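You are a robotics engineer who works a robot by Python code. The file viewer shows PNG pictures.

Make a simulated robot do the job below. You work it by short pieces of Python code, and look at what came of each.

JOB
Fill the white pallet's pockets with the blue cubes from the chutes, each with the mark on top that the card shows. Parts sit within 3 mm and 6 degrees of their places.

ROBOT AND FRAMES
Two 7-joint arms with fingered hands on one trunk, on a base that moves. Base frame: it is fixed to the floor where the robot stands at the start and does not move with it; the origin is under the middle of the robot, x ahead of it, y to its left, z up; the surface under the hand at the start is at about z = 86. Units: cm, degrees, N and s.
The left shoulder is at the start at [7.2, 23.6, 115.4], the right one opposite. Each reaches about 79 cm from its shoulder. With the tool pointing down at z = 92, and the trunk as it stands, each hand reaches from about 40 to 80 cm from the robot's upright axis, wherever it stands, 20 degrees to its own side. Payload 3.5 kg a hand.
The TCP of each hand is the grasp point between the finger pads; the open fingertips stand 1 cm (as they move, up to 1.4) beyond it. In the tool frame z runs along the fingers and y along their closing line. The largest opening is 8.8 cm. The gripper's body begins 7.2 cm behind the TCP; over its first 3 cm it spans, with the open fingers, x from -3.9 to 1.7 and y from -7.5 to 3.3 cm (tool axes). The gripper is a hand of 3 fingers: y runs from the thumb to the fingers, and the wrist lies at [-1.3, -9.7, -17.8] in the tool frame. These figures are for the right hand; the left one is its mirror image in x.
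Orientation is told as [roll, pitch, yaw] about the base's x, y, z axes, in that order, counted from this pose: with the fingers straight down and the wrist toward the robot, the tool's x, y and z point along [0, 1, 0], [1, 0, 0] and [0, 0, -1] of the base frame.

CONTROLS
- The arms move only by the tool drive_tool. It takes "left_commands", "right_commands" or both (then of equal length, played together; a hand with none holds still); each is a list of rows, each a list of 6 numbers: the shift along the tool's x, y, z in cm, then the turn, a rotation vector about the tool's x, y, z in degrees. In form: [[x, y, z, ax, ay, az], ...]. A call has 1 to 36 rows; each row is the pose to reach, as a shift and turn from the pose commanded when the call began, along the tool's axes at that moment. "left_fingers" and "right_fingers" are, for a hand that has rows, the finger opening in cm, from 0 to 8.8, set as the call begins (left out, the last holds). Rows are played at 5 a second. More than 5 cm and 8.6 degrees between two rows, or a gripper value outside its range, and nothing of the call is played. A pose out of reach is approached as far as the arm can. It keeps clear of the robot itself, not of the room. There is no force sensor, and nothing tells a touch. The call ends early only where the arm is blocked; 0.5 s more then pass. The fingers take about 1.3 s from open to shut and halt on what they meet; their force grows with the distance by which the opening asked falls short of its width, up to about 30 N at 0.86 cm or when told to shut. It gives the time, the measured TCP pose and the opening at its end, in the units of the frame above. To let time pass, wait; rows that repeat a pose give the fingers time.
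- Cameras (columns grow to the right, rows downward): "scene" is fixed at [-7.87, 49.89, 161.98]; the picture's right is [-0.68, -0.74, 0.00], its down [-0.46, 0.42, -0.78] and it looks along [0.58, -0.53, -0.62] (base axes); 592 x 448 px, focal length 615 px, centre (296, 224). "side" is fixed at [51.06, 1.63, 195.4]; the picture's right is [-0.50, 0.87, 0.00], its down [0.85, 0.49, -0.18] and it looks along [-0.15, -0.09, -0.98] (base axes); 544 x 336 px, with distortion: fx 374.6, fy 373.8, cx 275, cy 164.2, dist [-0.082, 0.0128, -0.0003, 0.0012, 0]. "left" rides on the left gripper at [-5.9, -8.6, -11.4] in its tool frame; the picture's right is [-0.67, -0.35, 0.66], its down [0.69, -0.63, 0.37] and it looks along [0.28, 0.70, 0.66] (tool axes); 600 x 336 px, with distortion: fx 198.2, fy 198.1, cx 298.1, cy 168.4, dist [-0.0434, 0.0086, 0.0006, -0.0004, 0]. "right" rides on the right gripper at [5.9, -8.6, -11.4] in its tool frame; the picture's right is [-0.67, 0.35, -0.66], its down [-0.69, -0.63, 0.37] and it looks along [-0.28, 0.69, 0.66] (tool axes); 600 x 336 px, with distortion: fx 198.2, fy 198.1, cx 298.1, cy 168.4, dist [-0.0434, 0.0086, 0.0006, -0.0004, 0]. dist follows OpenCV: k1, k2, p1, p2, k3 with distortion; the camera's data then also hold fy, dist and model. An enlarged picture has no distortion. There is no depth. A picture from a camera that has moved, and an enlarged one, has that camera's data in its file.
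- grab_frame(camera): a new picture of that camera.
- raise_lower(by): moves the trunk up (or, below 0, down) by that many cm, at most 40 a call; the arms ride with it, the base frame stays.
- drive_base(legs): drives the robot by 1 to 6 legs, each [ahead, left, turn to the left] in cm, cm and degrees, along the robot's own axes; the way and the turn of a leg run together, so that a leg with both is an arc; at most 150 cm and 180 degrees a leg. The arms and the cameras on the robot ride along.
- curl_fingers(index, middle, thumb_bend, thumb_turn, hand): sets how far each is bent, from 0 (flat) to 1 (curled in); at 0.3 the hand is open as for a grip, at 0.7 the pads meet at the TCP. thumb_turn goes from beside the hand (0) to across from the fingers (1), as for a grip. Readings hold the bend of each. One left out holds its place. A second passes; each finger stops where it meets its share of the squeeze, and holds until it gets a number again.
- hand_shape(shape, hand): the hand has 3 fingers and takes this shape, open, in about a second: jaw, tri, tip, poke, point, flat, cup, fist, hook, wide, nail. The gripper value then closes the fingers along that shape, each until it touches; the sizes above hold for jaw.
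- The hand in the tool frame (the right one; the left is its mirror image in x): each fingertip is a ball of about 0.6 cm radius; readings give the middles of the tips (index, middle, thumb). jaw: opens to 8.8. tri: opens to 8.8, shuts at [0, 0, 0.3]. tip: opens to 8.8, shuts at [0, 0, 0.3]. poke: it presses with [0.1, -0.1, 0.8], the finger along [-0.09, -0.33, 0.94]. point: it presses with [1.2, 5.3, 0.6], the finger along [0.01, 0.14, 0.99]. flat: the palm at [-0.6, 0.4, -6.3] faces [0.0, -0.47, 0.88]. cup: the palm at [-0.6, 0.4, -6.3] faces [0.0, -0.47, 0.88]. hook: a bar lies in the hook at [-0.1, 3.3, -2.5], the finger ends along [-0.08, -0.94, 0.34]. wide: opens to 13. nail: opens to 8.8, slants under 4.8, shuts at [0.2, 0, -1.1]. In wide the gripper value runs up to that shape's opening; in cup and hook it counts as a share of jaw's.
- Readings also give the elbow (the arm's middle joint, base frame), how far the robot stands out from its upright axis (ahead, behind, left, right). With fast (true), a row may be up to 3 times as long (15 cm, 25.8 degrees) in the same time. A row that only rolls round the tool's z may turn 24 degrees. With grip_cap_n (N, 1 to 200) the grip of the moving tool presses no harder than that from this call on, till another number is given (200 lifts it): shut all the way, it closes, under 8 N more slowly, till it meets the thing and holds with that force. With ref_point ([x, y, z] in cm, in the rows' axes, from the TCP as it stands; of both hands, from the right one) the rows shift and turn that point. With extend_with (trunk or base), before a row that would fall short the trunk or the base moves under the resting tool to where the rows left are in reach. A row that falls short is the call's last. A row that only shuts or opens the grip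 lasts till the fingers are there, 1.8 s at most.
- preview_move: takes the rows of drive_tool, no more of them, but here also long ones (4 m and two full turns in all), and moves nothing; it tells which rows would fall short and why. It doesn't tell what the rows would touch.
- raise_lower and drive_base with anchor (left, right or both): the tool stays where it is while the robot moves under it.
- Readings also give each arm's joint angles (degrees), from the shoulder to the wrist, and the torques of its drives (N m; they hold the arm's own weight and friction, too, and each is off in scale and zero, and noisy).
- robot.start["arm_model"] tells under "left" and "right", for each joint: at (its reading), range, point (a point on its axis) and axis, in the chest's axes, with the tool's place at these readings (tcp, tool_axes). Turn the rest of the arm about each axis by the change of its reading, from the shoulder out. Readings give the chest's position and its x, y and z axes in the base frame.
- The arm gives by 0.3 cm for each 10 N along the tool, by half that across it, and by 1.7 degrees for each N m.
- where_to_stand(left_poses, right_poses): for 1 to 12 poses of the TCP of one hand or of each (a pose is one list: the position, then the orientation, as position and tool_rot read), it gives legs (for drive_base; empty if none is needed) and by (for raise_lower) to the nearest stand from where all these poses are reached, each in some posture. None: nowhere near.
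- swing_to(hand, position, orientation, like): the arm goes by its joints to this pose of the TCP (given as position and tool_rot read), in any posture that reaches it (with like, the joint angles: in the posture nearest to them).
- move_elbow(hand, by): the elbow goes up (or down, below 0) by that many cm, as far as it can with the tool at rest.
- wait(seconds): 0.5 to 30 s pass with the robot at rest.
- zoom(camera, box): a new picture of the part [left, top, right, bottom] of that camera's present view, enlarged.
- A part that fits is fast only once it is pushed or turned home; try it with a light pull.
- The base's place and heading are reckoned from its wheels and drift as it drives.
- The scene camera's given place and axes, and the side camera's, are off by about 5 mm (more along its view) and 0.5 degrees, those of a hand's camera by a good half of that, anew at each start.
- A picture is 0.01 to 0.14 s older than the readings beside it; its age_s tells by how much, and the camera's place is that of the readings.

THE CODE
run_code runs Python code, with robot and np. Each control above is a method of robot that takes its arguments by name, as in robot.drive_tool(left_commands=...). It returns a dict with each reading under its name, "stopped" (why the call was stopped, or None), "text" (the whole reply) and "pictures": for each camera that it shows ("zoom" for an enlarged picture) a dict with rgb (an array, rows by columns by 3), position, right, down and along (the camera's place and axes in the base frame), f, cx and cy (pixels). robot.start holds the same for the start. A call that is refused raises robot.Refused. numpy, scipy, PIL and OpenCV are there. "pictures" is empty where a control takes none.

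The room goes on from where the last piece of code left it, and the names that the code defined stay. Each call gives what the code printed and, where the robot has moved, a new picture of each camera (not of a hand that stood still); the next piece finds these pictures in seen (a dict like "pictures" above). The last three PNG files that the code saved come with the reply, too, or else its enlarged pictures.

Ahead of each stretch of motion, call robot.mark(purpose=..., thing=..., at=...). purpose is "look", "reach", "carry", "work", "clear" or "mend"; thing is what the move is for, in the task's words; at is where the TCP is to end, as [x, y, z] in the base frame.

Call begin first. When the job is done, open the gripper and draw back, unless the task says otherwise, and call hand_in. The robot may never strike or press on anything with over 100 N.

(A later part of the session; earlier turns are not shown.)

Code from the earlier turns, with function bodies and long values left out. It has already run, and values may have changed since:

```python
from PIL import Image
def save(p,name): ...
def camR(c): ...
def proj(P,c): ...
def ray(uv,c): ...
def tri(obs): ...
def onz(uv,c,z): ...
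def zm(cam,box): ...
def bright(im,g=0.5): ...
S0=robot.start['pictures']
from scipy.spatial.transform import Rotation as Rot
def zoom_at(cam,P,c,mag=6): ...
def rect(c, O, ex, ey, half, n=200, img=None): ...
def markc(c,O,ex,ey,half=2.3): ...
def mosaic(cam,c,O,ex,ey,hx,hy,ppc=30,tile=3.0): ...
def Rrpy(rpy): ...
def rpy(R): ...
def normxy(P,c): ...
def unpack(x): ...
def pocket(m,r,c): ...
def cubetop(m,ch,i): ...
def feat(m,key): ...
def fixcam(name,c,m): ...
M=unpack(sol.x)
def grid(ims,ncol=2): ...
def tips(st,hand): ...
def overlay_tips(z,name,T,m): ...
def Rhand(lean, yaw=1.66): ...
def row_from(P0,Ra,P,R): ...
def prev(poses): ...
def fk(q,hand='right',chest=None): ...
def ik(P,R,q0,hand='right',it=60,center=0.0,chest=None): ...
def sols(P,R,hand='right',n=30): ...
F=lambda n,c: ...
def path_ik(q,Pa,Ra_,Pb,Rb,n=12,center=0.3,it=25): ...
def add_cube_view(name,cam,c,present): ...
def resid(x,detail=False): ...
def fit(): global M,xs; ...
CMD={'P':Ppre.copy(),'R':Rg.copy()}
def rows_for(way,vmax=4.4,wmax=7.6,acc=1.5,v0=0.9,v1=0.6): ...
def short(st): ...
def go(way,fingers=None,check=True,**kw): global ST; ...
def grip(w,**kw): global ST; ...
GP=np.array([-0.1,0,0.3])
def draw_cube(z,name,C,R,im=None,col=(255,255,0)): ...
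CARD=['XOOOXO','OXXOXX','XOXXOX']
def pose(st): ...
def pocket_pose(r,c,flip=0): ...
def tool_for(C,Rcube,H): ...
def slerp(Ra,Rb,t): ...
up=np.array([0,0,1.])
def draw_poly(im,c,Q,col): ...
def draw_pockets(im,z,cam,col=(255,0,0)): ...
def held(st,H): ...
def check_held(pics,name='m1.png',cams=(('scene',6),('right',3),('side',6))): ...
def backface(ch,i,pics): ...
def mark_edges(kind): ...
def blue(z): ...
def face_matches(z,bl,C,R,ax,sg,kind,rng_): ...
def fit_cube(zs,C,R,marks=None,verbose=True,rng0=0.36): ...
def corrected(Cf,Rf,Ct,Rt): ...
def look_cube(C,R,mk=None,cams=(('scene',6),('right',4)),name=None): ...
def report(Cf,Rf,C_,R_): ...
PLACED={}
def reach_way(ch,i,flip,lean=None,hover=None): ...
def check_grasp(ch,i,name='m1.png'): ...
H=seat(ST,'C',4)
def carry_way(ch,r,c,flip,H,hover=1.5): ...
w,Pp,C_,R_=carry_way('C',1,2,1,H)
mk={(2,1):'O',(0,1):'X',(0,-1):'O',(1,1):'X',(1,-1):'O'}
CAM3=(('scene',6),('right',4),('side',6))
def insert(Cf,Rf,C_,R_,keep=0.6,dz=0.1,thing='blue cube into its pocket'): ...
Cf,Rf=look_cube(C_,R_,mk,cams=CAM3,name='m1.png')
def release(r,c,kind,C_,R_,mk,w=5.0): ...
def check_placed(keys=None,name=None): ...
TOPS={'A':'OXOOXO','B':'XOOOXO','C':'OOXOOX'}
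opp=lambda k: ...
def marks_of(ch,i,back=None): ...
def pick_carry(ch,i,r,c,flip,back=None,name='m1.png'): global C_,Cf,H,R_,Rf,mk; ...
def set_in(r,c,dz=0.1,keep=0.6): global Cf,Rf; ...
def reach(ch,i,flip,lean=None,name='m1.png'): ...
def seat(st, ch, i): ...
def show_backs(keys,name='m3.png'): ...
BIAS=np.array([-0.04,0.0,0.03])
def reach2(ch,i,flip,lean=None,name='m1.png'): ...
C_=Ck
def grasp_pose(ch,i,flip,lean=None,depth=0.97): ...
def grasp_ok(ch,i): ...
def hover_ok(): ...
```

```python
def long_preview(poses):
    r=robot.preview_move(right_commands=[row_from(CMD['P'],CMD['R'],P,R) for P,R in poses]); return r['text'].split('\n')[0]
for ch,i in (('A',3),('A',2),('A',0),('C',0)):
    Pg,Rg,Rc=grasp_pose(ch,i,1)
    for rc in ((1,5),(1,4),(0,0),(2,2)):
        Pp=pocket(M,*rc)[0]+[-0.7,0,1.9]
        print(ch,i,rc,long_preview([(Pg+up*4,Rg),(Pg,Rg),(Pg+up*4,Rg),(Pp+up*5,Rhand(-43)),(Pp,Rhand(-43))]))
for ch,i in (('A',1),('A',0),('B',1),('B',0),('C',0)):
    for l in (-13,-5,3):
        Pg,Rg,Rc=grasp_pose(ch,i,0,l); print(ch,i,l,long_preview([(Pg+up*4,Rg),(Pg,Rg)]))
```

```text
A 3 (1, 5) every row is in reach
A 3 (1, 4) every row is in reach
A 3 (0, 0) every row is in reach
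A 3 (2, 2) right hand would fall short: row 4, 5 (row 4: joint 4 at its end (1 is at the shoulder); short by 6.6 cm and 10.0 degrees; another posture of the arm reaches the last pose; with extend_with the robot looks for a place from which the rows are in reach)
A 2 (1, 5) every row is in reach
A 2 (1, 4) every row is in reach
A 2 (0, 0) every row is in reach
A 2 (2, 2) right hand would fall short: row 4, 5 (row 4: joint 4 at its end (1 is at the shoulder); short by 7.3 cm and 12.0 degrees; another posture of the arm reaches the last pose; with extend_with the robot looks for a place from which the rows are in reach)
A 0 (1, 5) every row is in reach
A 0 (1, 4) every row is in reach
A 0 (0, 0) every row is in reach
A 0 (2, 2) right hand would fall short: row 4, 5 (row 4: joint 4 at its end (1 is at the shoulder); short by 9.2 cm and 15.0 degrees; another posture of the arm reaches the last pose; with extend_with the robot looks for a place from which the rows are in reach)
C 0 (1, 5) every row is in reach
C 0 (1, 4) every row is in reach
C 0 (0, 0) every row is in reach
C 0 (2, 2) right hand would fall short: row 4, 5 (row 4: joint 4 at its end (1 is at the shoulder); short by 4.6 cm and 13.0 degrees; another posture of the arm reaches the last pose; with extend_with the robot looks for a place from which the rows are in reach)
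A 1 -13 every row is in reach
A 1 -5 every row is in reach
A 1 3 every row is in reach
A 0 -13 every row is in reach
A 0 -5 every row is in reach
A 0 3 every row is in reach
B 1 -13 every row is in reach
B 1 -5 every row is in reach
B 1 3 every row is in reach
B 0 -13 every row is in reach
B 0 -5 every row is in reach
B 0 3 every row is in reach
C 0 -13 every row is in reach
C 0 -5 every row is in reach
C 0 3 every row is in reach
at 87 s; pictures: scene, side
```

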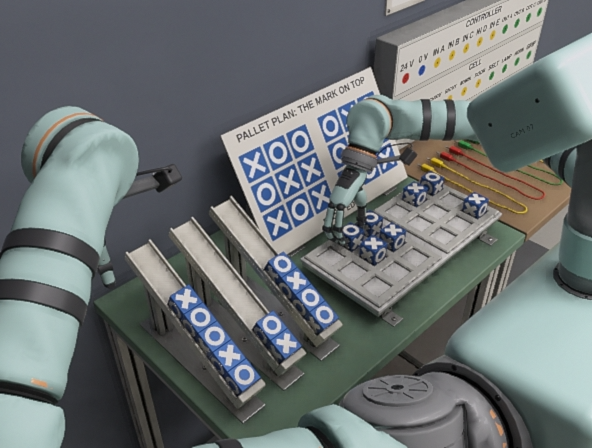

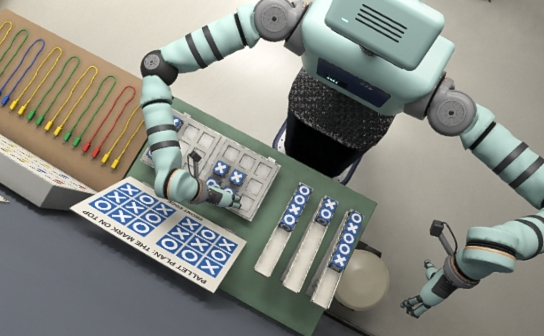

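```python
reach2('A',4,0,name=None); grasp_ok('A',4)
pick_carry('A',4,0,0,0); hover_ok()
set_in(0,0,dz=0.15)
release(0,0,'X',C_,R_,mk,w=3.8)
check_placed([(0,1)])
show_backs([('A',3)])
```

```text
t 90.4 stop None pos [ 48.12  19.48 102.07] err [ 0.17 -0.   -0.04] roterr [-0.1  0.2 -0.1] gap 3.66 tips [[0.51, 2.53, 0.4], [-0.92, 2.54, 0.42], [-0.01, -2.46, 0.31]] q [99, 15, -66, 74, -114, 68, 145]
t 91.6 stop None pos [49.13 19.42 99.16] err [ 0.23 -0.1   0.04] roterr [-0.1  0.2 -0.1] gap 4.78 tips [[0.49, 2.99, 0.42], [-0.93, 3.08, 0.4], [0.04, -3.1, 0.29]] q [96, 14, -67, 72, -115, 66, 144]
tips in cube frame [[-0.45, 2.94, -0.98], [0.94, 3.03, -1.28], [0.01, -3.15, -0.94]]
t 93.1 stop None pos [49.13 19.42 99.16] err [ 0.23 -0.1   0.04] roterr [-0.1  0.2 -0.1] gap 2.84 tips [[0.57, 1.96, 0.3], [-1.02, 1.99, 0.27], [-0.04, -2.21, 0.28]] q [96, 14, -67, 72, -115, 66, 144]
t 96.8 stop None pos [48.04 -9.42 94.76] err [-0.14  0.06  0.06] roterr [-0.   0.2  0.2] gap 2.73 tips [[0.49, 1.89, 0.34], [-0.88, 2.02, 0.42], [0.01, -2.24, 0.28]] q [76, 52, -61, 89, -90, 84, 114]
fit: shift [ 0.33 -0.12  0.  ] turn [-0.2 -0.8  1.3] rms 0.022 {(0, 0, -1, 'O'): 60, (0, 1, 1, 'O'): 24, (0, 2, 1, 'X'): 48, (1, 1, -1, 'X'): 16, (1, 2, 1, 'X'): 49, (2, 2, 1, 'X'): 20}
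cube - seat [ 0.23 -0.05  1.53] tilt [-0.2 -0.7  1.5]
t 97.9 stop None pos [47.93 -9.19 93.3 ] err [ 0.    0.22 -0.03] roterr [-0.2 -0.1  0.2] gap 2.71 tips [[0.49, 1.89, 0.34], [-0.88, 2.02, 0.42], [0.01, -2.24, 0.28]] q [74, 52, -61, 90, -90, 82, 116]
fit: shift [-0.01  0.13  0.08] turn [-0.2 -0.  -0.5] rms 0.026 {(0, 0, -1, 'O'): 60, (0, 1, 1, 'O'): 22, (0, 2, 1, 'X'): 50, (1, 1, -1, 'X'): 20, (1, 2, 1, 'X'): 44, (2, 2, 1, 'X'): 21}
cube - seat [-0.01  0.13  0.23] tilt [-0.2 -0.  -0.5]
t 99.1 stop None pos [47.96 -9.22 93.3 ] err [ 0.03  0.19 -0.03] roterr [-0.2 -0.1  0.2] gap 3.7 tips [[0.52, 2.54, 0.41], [-0.97, 2.52, 0.23], [0.03, -2.68, 0.33]] q [74, 52, -61, 90, -90, 82, 116]
fit: shift [-0.03  0.1  -0.02] turn [-0.3  0.1 -0.4] rms 0.021 {(0, 0, -1, 'O'): 55, (0, 1, 1, 'O'): 23, (0, 2, 1, 'X'): 52, (1, 1, -1, 'X'): 21, (1, 2, 1, 'X'): 51, (2, 2, 1, 'X'): 21}
cube - seat [-0.03  0.1  -0.02] tilt [-0.3  0.1 -0.4]
(0, 1) fit: shift [ 0.08  0.03 -0.01] turn [ 0.1 -0.2 -1. ] rms 0.02 {(0, 0, -1, 'X'): 46, (0, 1, 1, 'X'): 22, (0, 2, 1, 'O'): 40, (1, 2, 1, 'O'): 23}
at 99 s; pictures: scene, right, side, m1.png, m3.png
```

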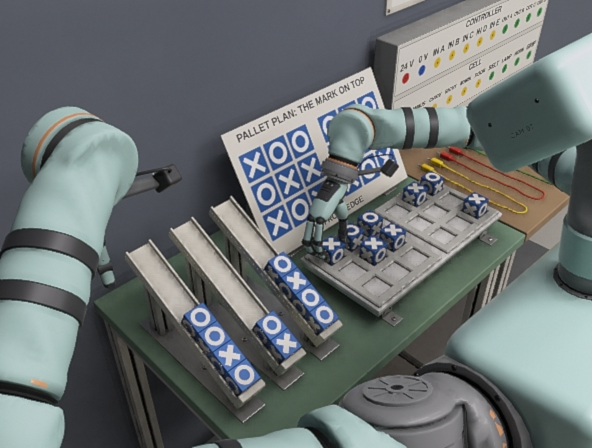

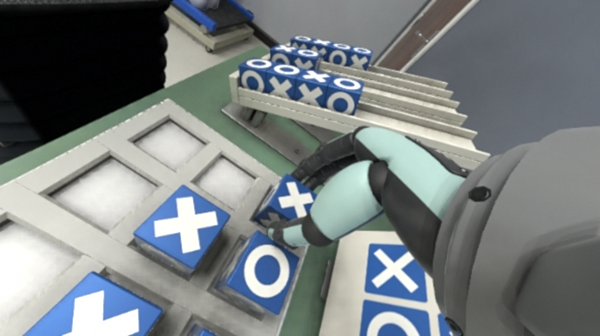

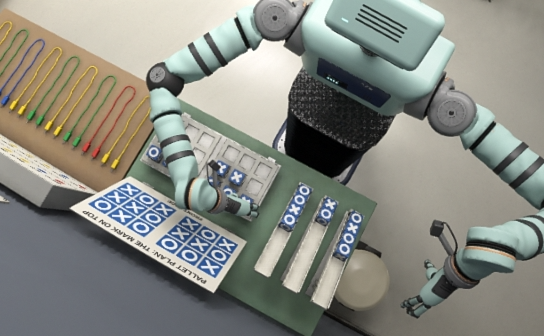

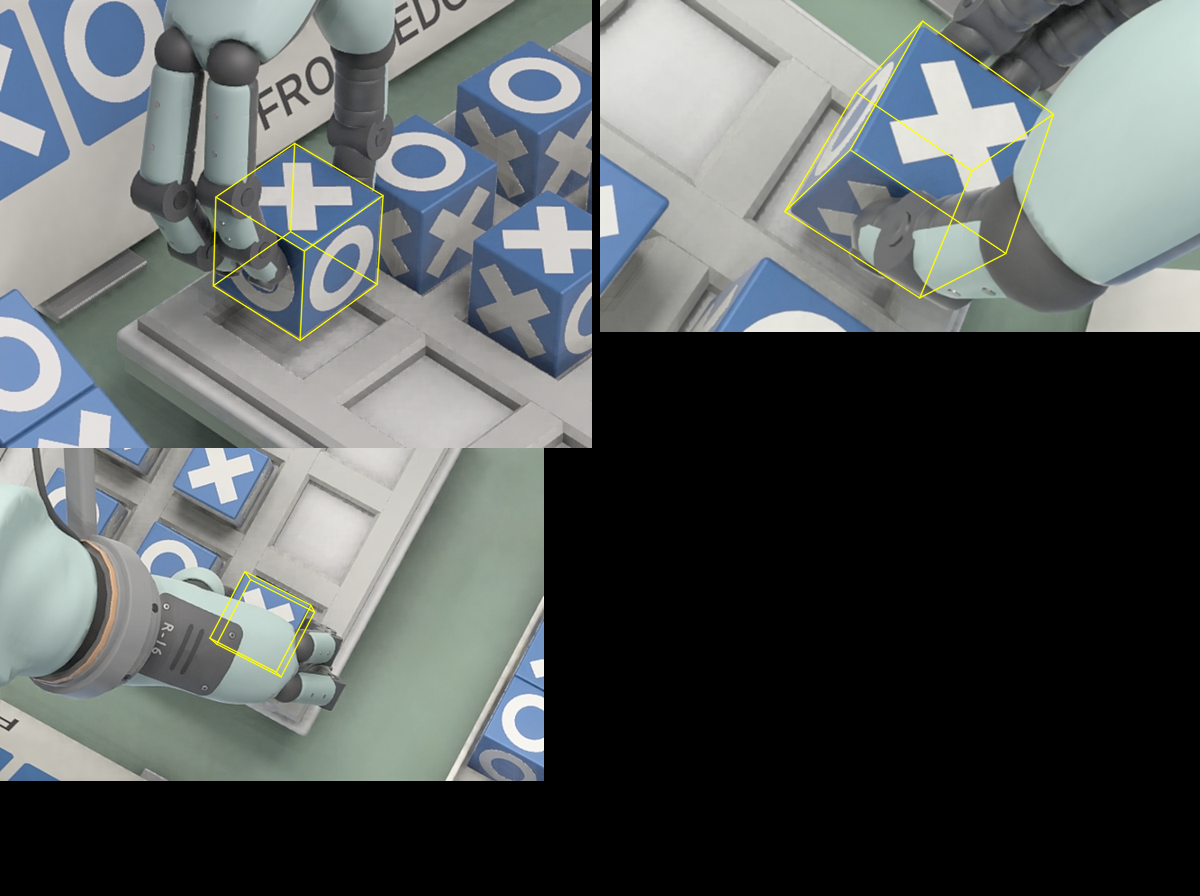

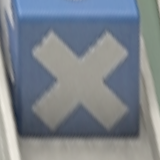

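```python
reach2('A',3,1,name=None); grasp_ok('A',3)
pick_carry('A',3,1,5,1,'X'); hover_ok()
show_backs([('A',2)])
```

```text
t 102.6 stop None pos [ 46.49  19.46 101.42] err [-0.01  0.02  0.09] roterr [-0.1 -0.2  0.1] gap 3.84 tips [[0.52, 2.54, 0.41], [-0.97, 2.52, 0.23], [-0.02, -2.58, 0.17]] q [101, 4, -64, 41, -86, 88, 122]
t 104.0 stop None pos [46.6  19.53 97.67] err [-0.04  0.09 -0.14] roterr [ 0.1  0.  -0. ] gap 4.85 tips [[0.52, 3.1, 0.29], [-0.96, 3.11, 0.29], [0.04, -3.1, 0.19]] q [98, 2, -66, 39, -86, 86, 120]
tips in cube frame [[0.03, 3.23, -0.71], [1.04, 3.24, -1.8], [0.43, -2.97, -1.01]]
Traceback (most recent call last):
  File "code44", line 2, in <module>
    reach2('A',3,1,name=None); grasp_ok('A',3)
                               ~~~~~~~~^^^^^^^
  File "code39", line 10, in grasp_ok
    assert (T[:,2]<-0.42).all() and (T[:,2]>-1.75).all() and (abs(T[:,0])<1.3).all() and abs(T[:2,1].mean()+T[2,1])<0.8,'tips off'
           ^^^^^^^^^^^^^^^^^^^^^^^^^^^^^^^^^^^^^^^^^^^^^^^^^^^^^^^^^^^^^^^^^^^^^^^^^^^^^^^^^^^^^^^^^^^^^^^^^^^^^^^^^^^^
AssertionError: tips off
at 104 s; pictures: scene, right, side
```

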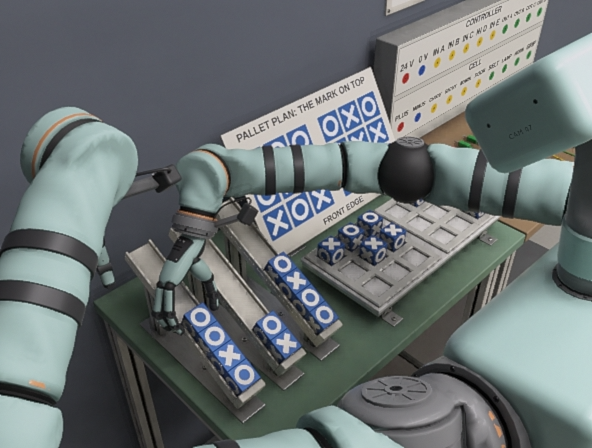

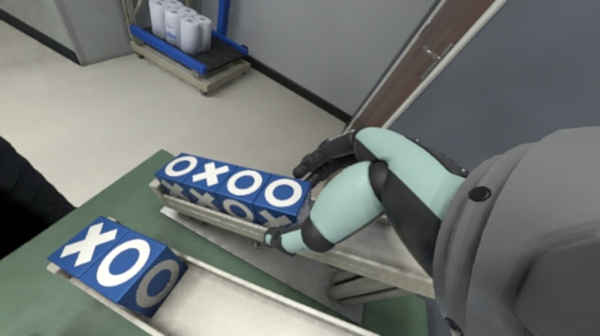

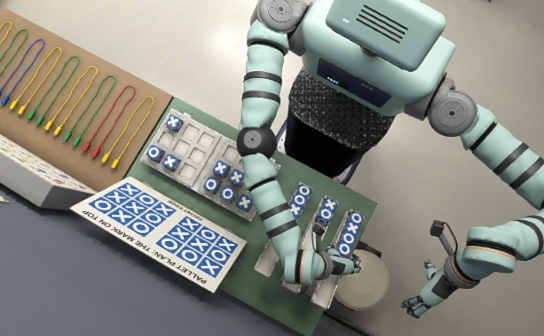

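```python
def pick_carry(ch,i,r,c,flip,back=None,name='m1.png',ease=None):
    global H,mk,Cf,Rf,C_,R_,ST
    assert CARD[r][c]==(back if flip else TOPS[ch][i]) and (r,c) not in PLACED
    if ease is None: grip(0,grip_cap_n=10)
    else:
        row=list(np.r_[CMD['R'].T@ease,0,0,0]); ST=robot.drive_tool(right_commands=[row]*4,right_fingers=0,grip_cap_n=10); CMD['P']=CMD['P']+ease; short(ST); check_grasp(ch,i,None)
    assert 2.4<ST['right_finger_gap']<3.5
    H=seat(ST,ch,i); mk=marks_of(ch,i,back)
    w,Pp,C_,R_=carry_way(ch,r,c,flip,H)
    robot.mark(purpose='carry',thing=f'blue cube, {CARD[r][c]} on top, to pocket row {r+1} from the back, column {c+1}',at=Pp.round(1).tolist())
    go(w); assert 2.3<ST['right_finger_gap']<3.5
    C,R=held(ST,H); Cf,Rf=look_cube(C,R,mk,cams=CAM3,name=name); report(Cf,Rf,C_,R_)
Rc=cubetop(M,'A',3)[1]
pick_carry('A',3,1,5,1,'X',ease=Rc@[0.05,-0.08,0.19]); hover_ok()
show_backs([('A',2)])
```

```text
t 105.3 stop None pos [46.61 19.33 97.9 ] err [ 0.   -0.03 -0.11] roterr [ 0.1  0.  -0. ] gap 3.07 tips [[0.48, 2.03, 0.25], [-0.9, 2.05, 0.37], [0.0, -2.2, 0.04]] q [98, 3, -66, 40, -86, 86, 120]
tips in cube frame [[0.19, 1.96, -0.51], [1.05, 1.98, -1.6], [0.67, -2.27, -0.73]]
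t 110.1 stop None pos [ 42.58 -38.85  94.35] err [-0.01  0.02  0.02] roterr [-0.2  0.1 -0.2] gap 2.94 tips [[0.48, 2.03, 0.25], [-0.92, 2.04, 0.23], [0.0, -2.2, 0.04]] q [40, 115, -64, 117, -2, 31, 8]
fit: shift [-0.12 -0.11 -0.01] turn [-0.7  2.9  0.1] rms 0.027 {(0, 0, 1, 'X'): 32, (0, 1, 1, 'O'): 27, (1, 1, -1, 'X'): 22, (1, 2, 1, 'O'): 49, (2, 0, 1, 'X'): 56}
cube - seat [-0.1  -0.1   1.48] tilt [-0.9  3.  -0.1]
at 110 s; pictures: scene, right, side, m1.png, m3.png
```

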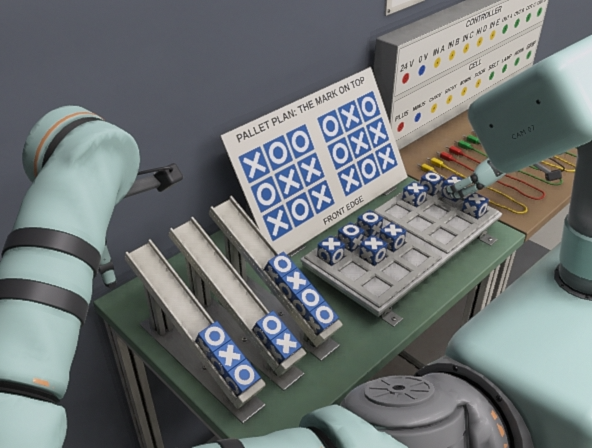

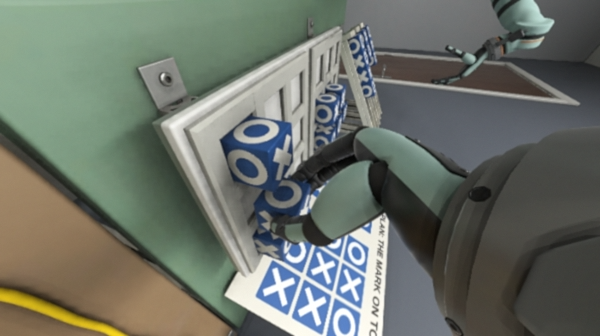

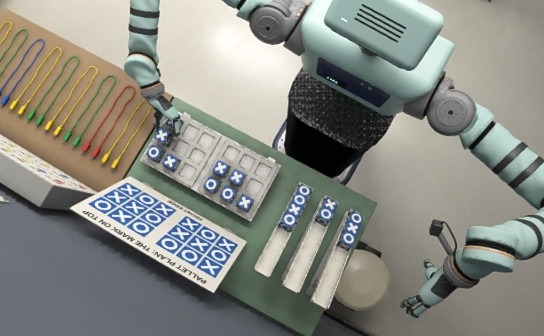

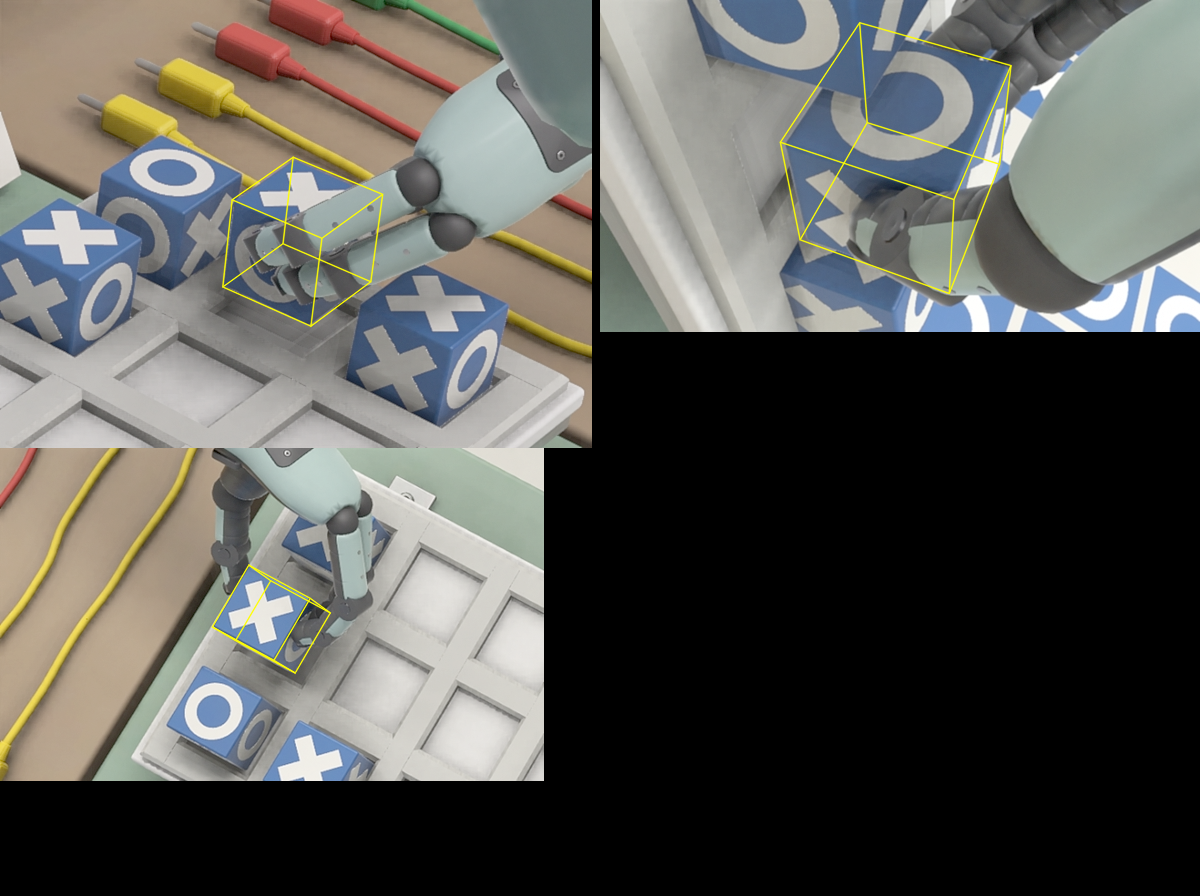

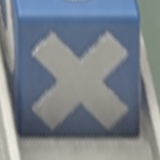

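```python
set_in(1,5,dz=0.15)
release(1,5,'X',C_,R_,mk,w=4.8)
def grasp_pose(ch,i,flip,lean=None,depth=0.92):
    Pc,Rc=cubetop(M,ch,i)
    if lean is None: lean=21 if flip else -13
    Rg=Rhand(lean,M['ch'][ch][3])
    G=Pc-Rc[:,2]*depth if not flip else Pc-Rc[:,2]*0.96+Rc[:,0]*0.55
    return G-Rg@(GP+[0,-0.05,0])-(np.array([0.08,0.06,-0.04]) if ch=='A' else np.array([0.0,0.05,0.0])),Rg,Rc
reach('A',2,1,name='m1.png')
check_placed([(1,5),(2,5),(0,5)])
```

```text
t 111.2 stop None pos [ 42.68 -38.68  92.99] err [0.02 0.09 0.05] roterr [-0.3  0.3 -0.2] gap 2.98 tips [[0.48, 2.03, 0.25], [-0.92, 2.04, 0.23], [0.0, -2.2, 0.04]] q [40, 113, -68, 117, 8, 30, -5]
fit: shift [0.05 0.07 0.04] turn [-2.3 -0.5  0.9] rms 0.036 {(0, 0, 1, 'X'): 26, (0, 1, 1, 'O'): 20, (1, 1, -1, 'X'): 19, (1, 2, 1, 'O'): 29, (2, 0, 1, 'X'): 56}
cube - seat [0.05 0.07 0.19] tilt [-2.3 -0.5  0.9]
t 112.5 stop None pos [ 42.68 -38.68  93.03] err [0.02 0.09 0.09] roterr [-0.3  0.3 -0.2] gap 4.6 tips [[0.53, 2.94, 0.27], [-0.93, 2.98, 0.35], [-0.02, -3.13, 0.19]] q [40, 113, -68, 117, 8, 30, -5]
fit: shift [0.06 0.02 0.06] turn [-2.5  1.2  0.5] rms 0.03 {(0, 0, 1, 'X'): 26, (0, 1, 1, 'O'): 10, (1, 1, -1, 'X'): 27, (1, 2, 1, 'O'): 26, (2, 0, 1, 'X'): 56}
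cube - seat [0.06 0.02 0.06] tilt [-2.5  1.2  0.5]
t 117.4 stop None pos [43.41 19.38 96.47] err [-0.06  0.08  0.01] roterr [ 0.1  0.1 -0.2] gap 4.73 tips [[0.49, 2.92, 0.34], [-0.93, 2.98, 0.35], [-0.02, -3.13, 0.19]] q [92, 6, -63, 55, -93, 82, 131]
tips in cube frame [[0.03, 2.99, -0.45], [0.99, 3.05, -1.5], [0.46, -3.06, -0.72]]
(1, 5) fit: shift [0.11 0.22 0.61] turn [-3.5  0.2 -0.3] rms 0.025 {(1, 2, 1, 'X'): 56}
(2, 5) fit: shift [ 0.07 -0.05 -0.09] turn [-2.1 -1.3  0.5] rms 0.026 {(0, 0, -1, 'O'): 6, (0, 1, 1, 'X'): 13, (1, 2, 1, 'X'): 56}
(0, 5) fit: shift [-0.11 -0.01  0.32] turn [-0.1 -0.  -0.4] rms 0.007 {(1, 2, 1, 'O'): 60}
at 117 s; pictures: scene, right, side, m1.png
```

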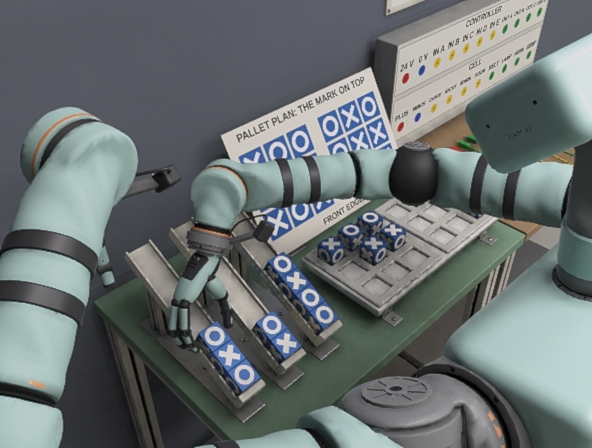

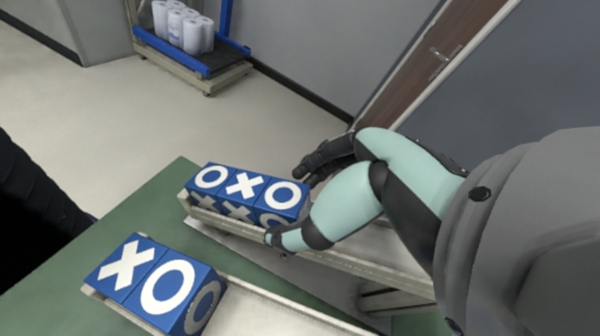

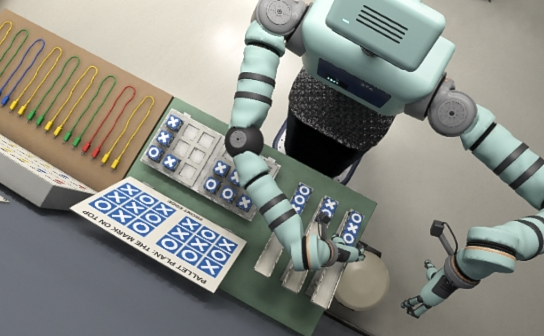

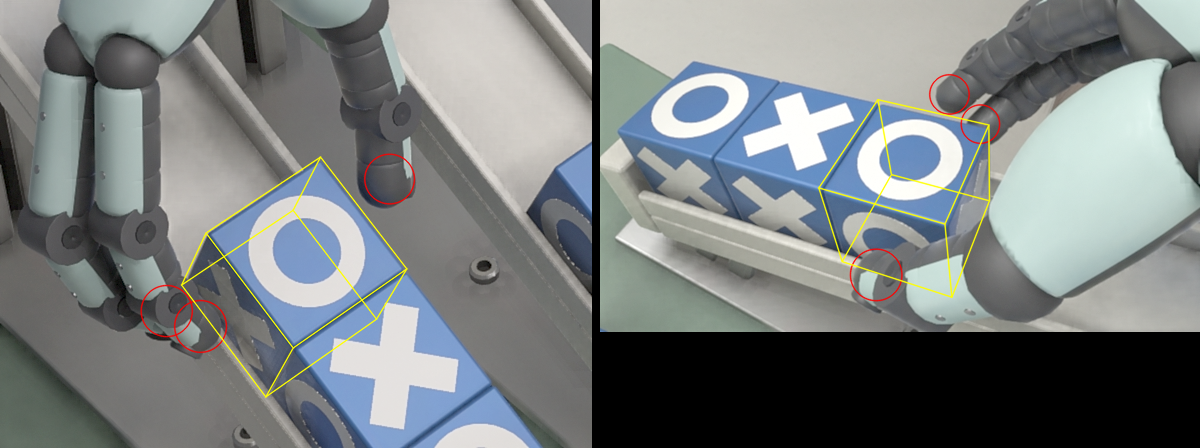

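```python
pick_carry('A',2,1,4,1,'X'); hover_ok()
Cn,Rn=pocket_pose(1,5); Cq,Rq=look_cube(Cn,Rn,None,cams=(('scene',6),('right',3),('side',6)),name='m2.png'); report(Cq,Rq,Cn,Rn)
```

```text
t 119.0 stop None pos [43.42 19.39 96.46] err [-0.05  0.09 -0.  ] roterr [ 0.1  0.1 -0.2] gap 2.89 tips [[0.59, 1.98, 0.29], [-0.89, 1.95, 0.27], [-0.02, -2.4, 0.23]] q [92, 6, -63, 55, -93, 82, 131]
t 123.1 stop None pos [ 42.37 -33.57  94.06] err [ 0.04 -0.05 -0.17] roterr [ 0.1  0.2 -0.2] gap 2.85 tips [[0.59, 1.98, 0.29], [-0.91, 1.83, 0.45], [-0.02, -2.4, 0.23]] q [35, 112, -56, 126, -5, 18, 19]
fit: shift [-0.13  0.06 -0.01] turn [-1.   2.8 -0.4] rms 0.026 {(0, 0, 1, 'X'): 25, (0, 1, 1, 'X'): 20, (1, 1, -1, 'O'): 12, (1, 2, 1, 'O'): 60, (2, 0, 1, 'X'): 56}
cube - seat [-0.06  0.01  1.28] tilt [-0.9  3.  -0.6]
fit: shift [-0.03  0.05  0.05] turn [-2.   3.5 -1.1] rms 0.024 {(0, 1, 1, 'O'): 5, (0, 2, 1, 'X'): 29, (1, 0, -1, 'O'): 18, (1, 2, 1, 'X'): 14, (2, 2, 1, 'X'): 56}
cube - seat [-0.03  0.05  0.05] tilt [-2.   3.5 -1.1]
at 123 s; pictures: scene, right, side, m1.png, m2.png
```

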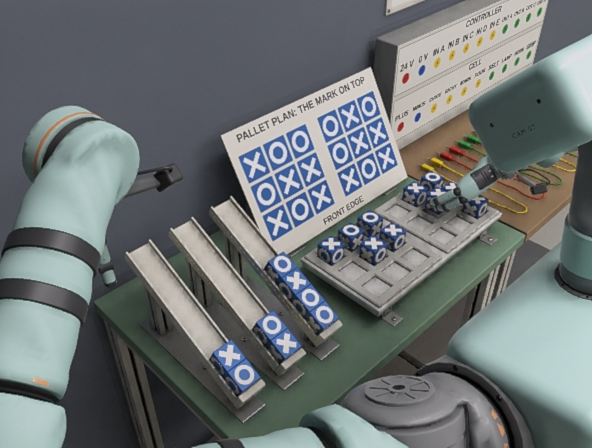

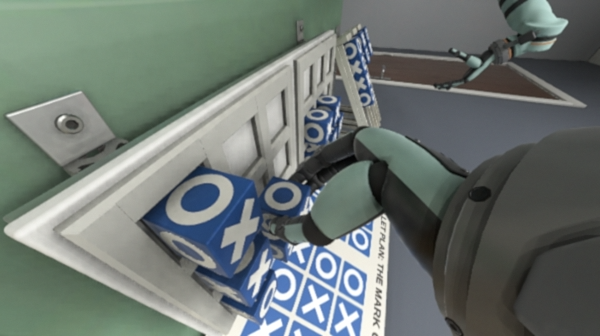

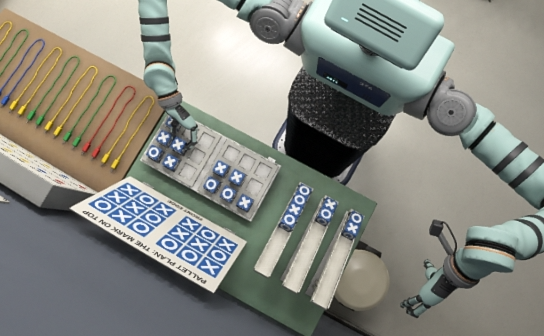

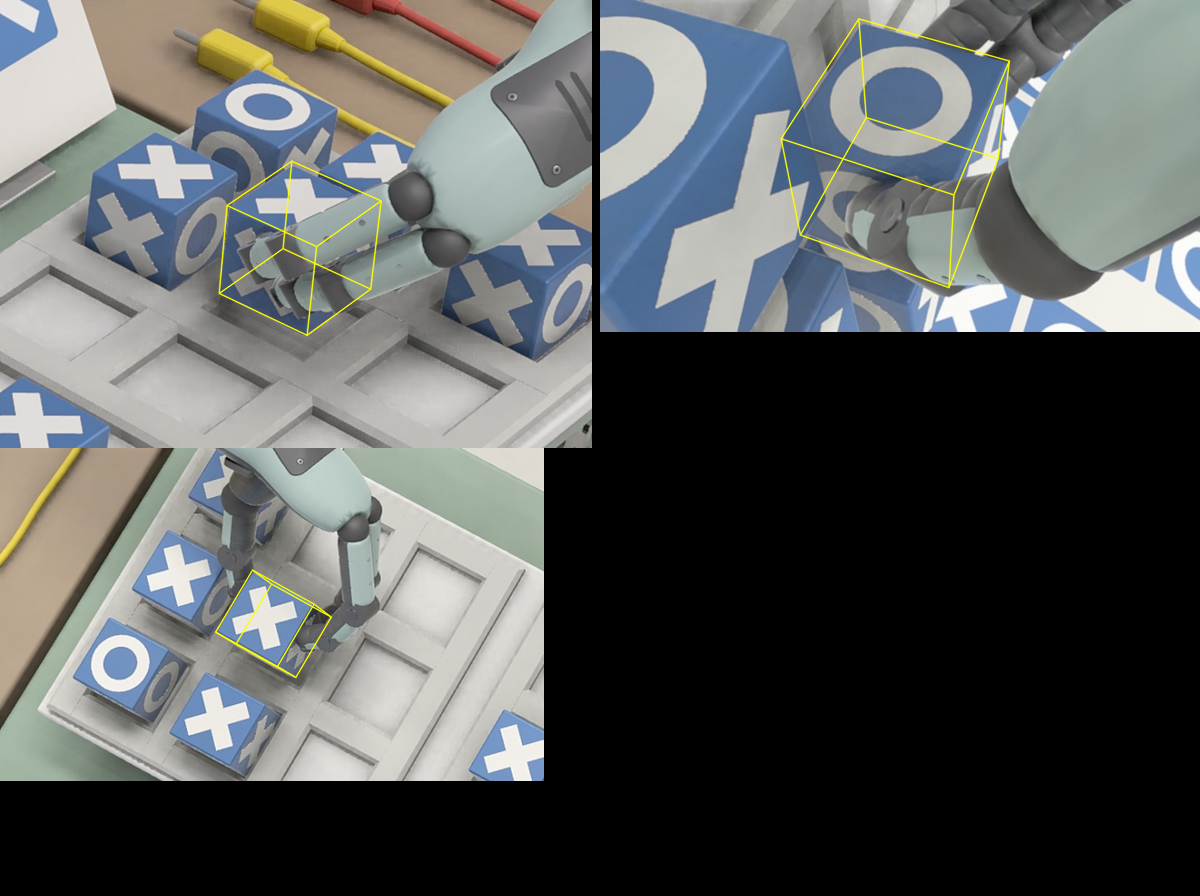

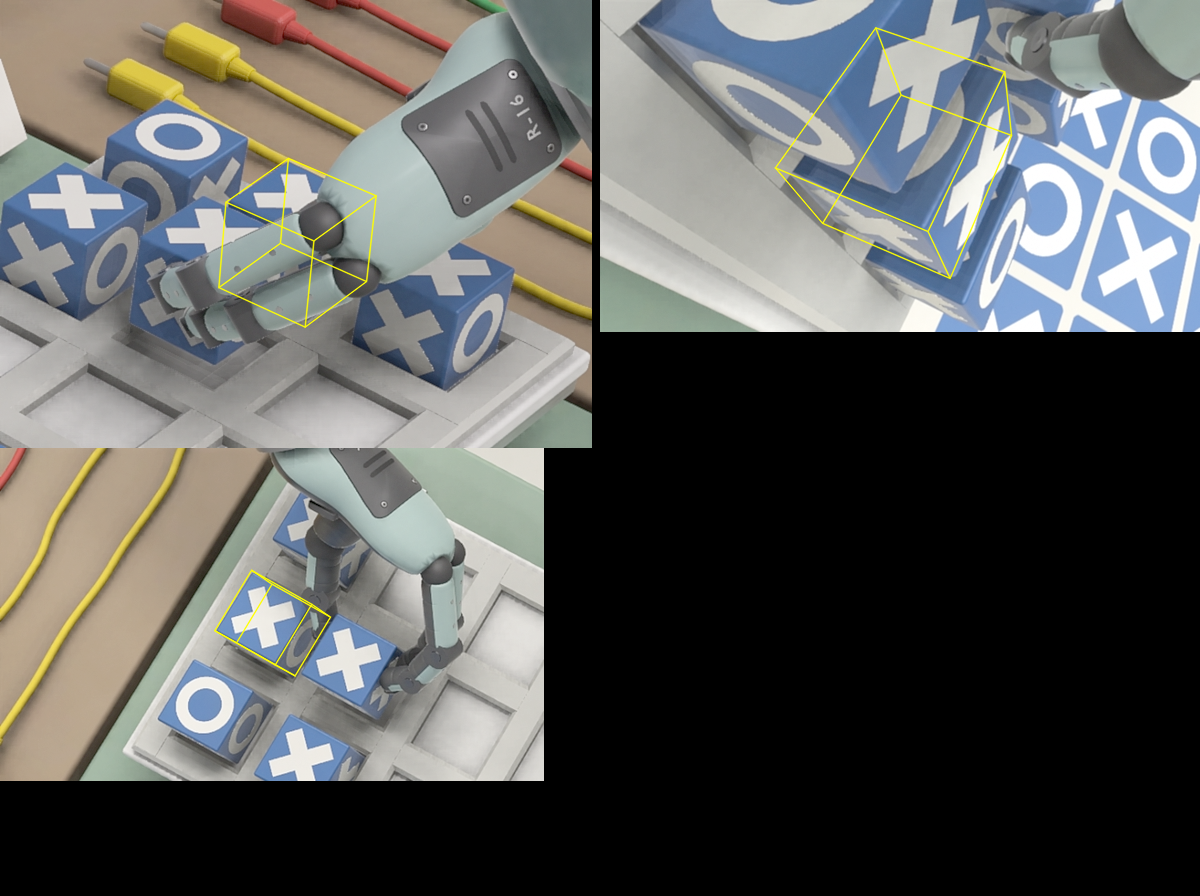

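```python
Ck=C_.copy(); C_=Ck+[0,0.03,0]
set_in(1,4,dz=0.18); C_=Ck
release(1,4,'X',C_,R_,mk,w=3.8)
ims=[zoom_at(cam,C_+[-2,-2,0],S0[cam],6)['rgb'] for cam in('scene','side')]; Image.fromarray(grid(ims)).save('m1.png')
```

```text
t 124.5 stop None pos [ 42.5  -33.54  93.03] err [0.12 0.   0.04] roterr [ 0.   0.2 -0. ] gap 2.84 tips [[0.59, 1.98, 0.29], [-0.91, 1.83, 0.45], [0.02, -2.16, 0.18]] q [35, 110, -60, 125, 10, 18, -1]
fit: shift [ 0.09 -0.1  -0.16] turn [-0.1 -2.   0.9] rms 0.027 {(0, 0, 1, 'X'): 41, (0, 1, 1, 'X'): 29, (1, 2, 1, 'O'): 31, (2, 0, 1, 'X'): 56}
cube - seat [ 0.09 -0.1   0.02] tilt [-0.1 -2.   0.9]
t 125.7 stop None pos [ 42.48 -33.49  93.08] err [0.1  0.05 0.09] roterr [-0.2 -0.1 -0. ] gap 3.62 tips [[0.46, 2.26, 0.34], [-0.94, 2.36, 0.39], [-0.05, -2.67, 0.3]] q [35, 111, -59, 125, 10, 18, -1]
fit: shift [ 0.12 -0.05 -0.05] turn [-0.6 -0.9  0.8] rms 0.026 {(0, 0, 1, 'X'): 40, (0, 1, 1, 'X'): 20, (1, 2, 1, 'O'): 31, (2, 0, 1, 'X'): 56}
cube - seat [ 0.12 -0.05 -0.05] tilt [-0.6 -0.9  0.8]
at 126 s; pictures: scene, right, side, m1.png
```

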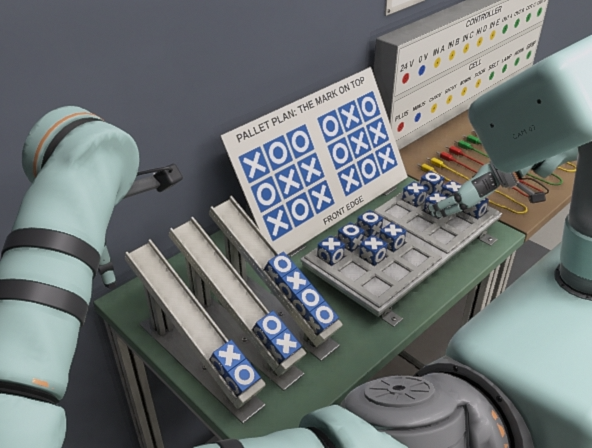

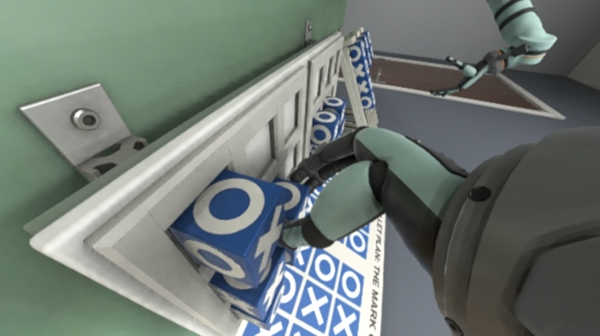

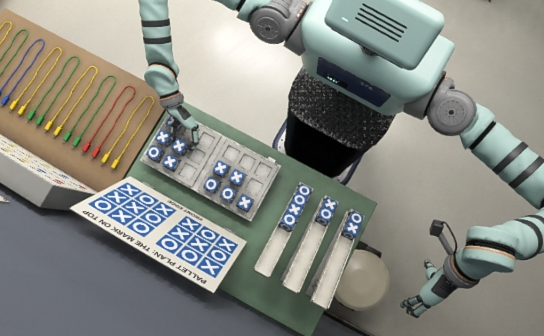

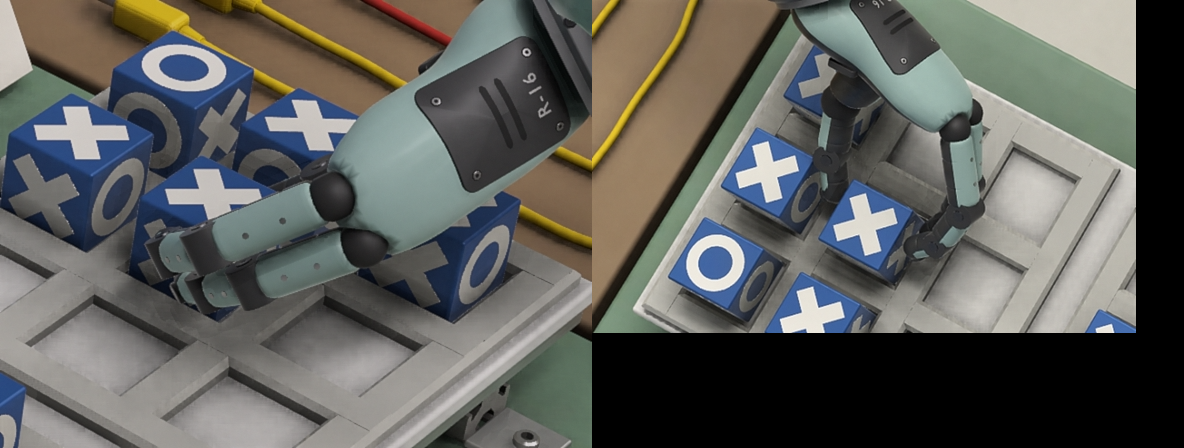

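```python
reach2('C',3,0,name=None); grasp_ok('C',3)
check_placed([(1,4),(1,5),(2,5)])
pick_carry('C',3,0,3,0,'O'); hover_ok()
set_in(0,3,dz=0.13)
release(0,3,'O',C_,R_,mk,w=3.8)
```

```text
t 129.5 stop None pos [ 45.43   3.   100.58] err [ 0.15 -0.35 -0.11] roterr [-0.  0. -0.] gap 3.79 tips [[0.53, 2.38, 0.26], [-0.99, 2.5, 0.26], [0.02, -2.6, 0.2]] q [81, 41, -56, 108, -120, 76, 144]
t 130.6 stop None pos [46.28  3.58 97.95] err [ 0.04 -0.02  0.21] roterr [-0.  0. -0.] gap 4.81 tips [[0.51, 3.08, 0.24], [-0.92, 3.05, 0.25], [0.04, -3.18, 0.23]] q [79, 39, -58, 106, -122, 74, 143]
tips in cube frame [[-0.52, 3.28, -0.43], [0.88, 3.25, -0.76], [-0.06, -2.98, -0.52]]
(1, 4) fit: shift [ 0.09 -0.02 -0.03] turn [-0.1 -0.1  0.3] rms 0.025 {(0, 0, -1, 'O'): 34, (0, 1, 1, 'X'): 56, (0, 2, 1, 'X'): 56, (1, 2, 1, 'X'): 56}
(1, 5) fit: shift [ 0.12 -0.13 -0.03] turn [-0.1 -0.3  0.3] rms 0.022 {(0, 0, -1, 'O'): 9, (0, 1, 1, 'O'): 37, (0, 2, 1, 'X'): 56, (1, 2, 1, 'X'): 56}
(2, 5) fit: shift [ 0.04  0.04 -0.03] turn [-0.2 -0.2  0.3] rms 0.024 {(0, 0, -1, 'O'): 27, (0, 1, 1, 'X'): 52, (0, 2, 1, 'X'): 56, (1, 2, 1, 'X'): 24}
t 131.9 stop None pos [46.29  3.56 97.93] err [ 0.05 -0.04  0.19] roterr [-0.  0. -0.] gap 3.04 tips [[0.59, 1.99, 0.34], [-0.91, 2.15, 0.29], [0.01, -2.22, 0.18]] q [79, 39, -58, 106, -122, 74, 143]
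t 135.5 stop None pos [ 48.62 -28.04  94.89] err [-0.    0.01 -0.15] roterr [-0.1 -0.  -0.1] gap 2.9 tips [[0.59, 1.99, 0.34], [-0.95, 1.99, 0.25], [0.01, -2.22, 0.18]] q [66, 69, -54, 81, -88, 101, 84]
fit: shift [0.06 0.17 0.22] turn [-0.6 -1.7  2. ] rms 0.04 {(0, 0, -1, 'X'): 47, (0, 1, 1, 'X'): 32, (0, 2, 1, 'O'): 44, (1, 1, -1, 'O'): 16, (1, 2, 1, 'O'): 37, (2, 2, 1, 'O'): 15}
cube - seat [0.1  0.18 1.54] tilt [-0.6 -1.7  1.8]
t 136.6 stop None pos [ 48.74 -28.22  93.48] err [ 0.16  0.02 -0.08] roterr [ 0.  -0.2  0.2] gap 2.89 tips [[0.59, 1.99, 0.34], [-0.95, 1.99, 0.25], [0.01, -2.22, 0.18]] q [64, 68, -54, 80, -88, 100, 84]
fit: shift [ 0.14 -0.08 -0.09] turn [ 0.   1.3 -0.4] rms 0.026 {(0, 0, -1, 'X'): 52, (0, 1, 1, 'X'): 33, (0, 2, 1, 'O'): 47, (1, 1, -1, 'O'): 18, (1, 2, 1, 'O'): 50, (2, 2, 1, 'O'): 23}
cube - seat [ 0.14 -0.08  0.04] tilt [ 0.   1.3 -0.4]
t 137.7 stop None pos [ 48.72 -28.22  93.53] err [ 0.14  0.02 -0.03] roterr [ 0.  -0.2  0.2] gap 3.6 tips [[0.67, 2.38, 0.4], [-0.99, 2.43, 0.27], [-0.01, -2.63, 0.31]] q [64, 68, -54, 80, -88, 100, 84]
fit: shift [ 0.11 -0.1  -0.02] turn [ 0.1 -0.3 -0. ] rms 0.025 {(0, 0, -1, 'X'): 50, (0, 1, 1, 'X'): 35, (0, 2, 1, 'O'): 49, (1, 1, -1, 'O'): 22, (1, 2, 1, 'O'): 57, (2, 2, 1, 'O'): 23}
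cube - seat [ 0.11 -0.1  -0.02] tilt [ 0.1 -0.3 -0. ]
at 138 s; pictures: scene, right, side, m1.png
```

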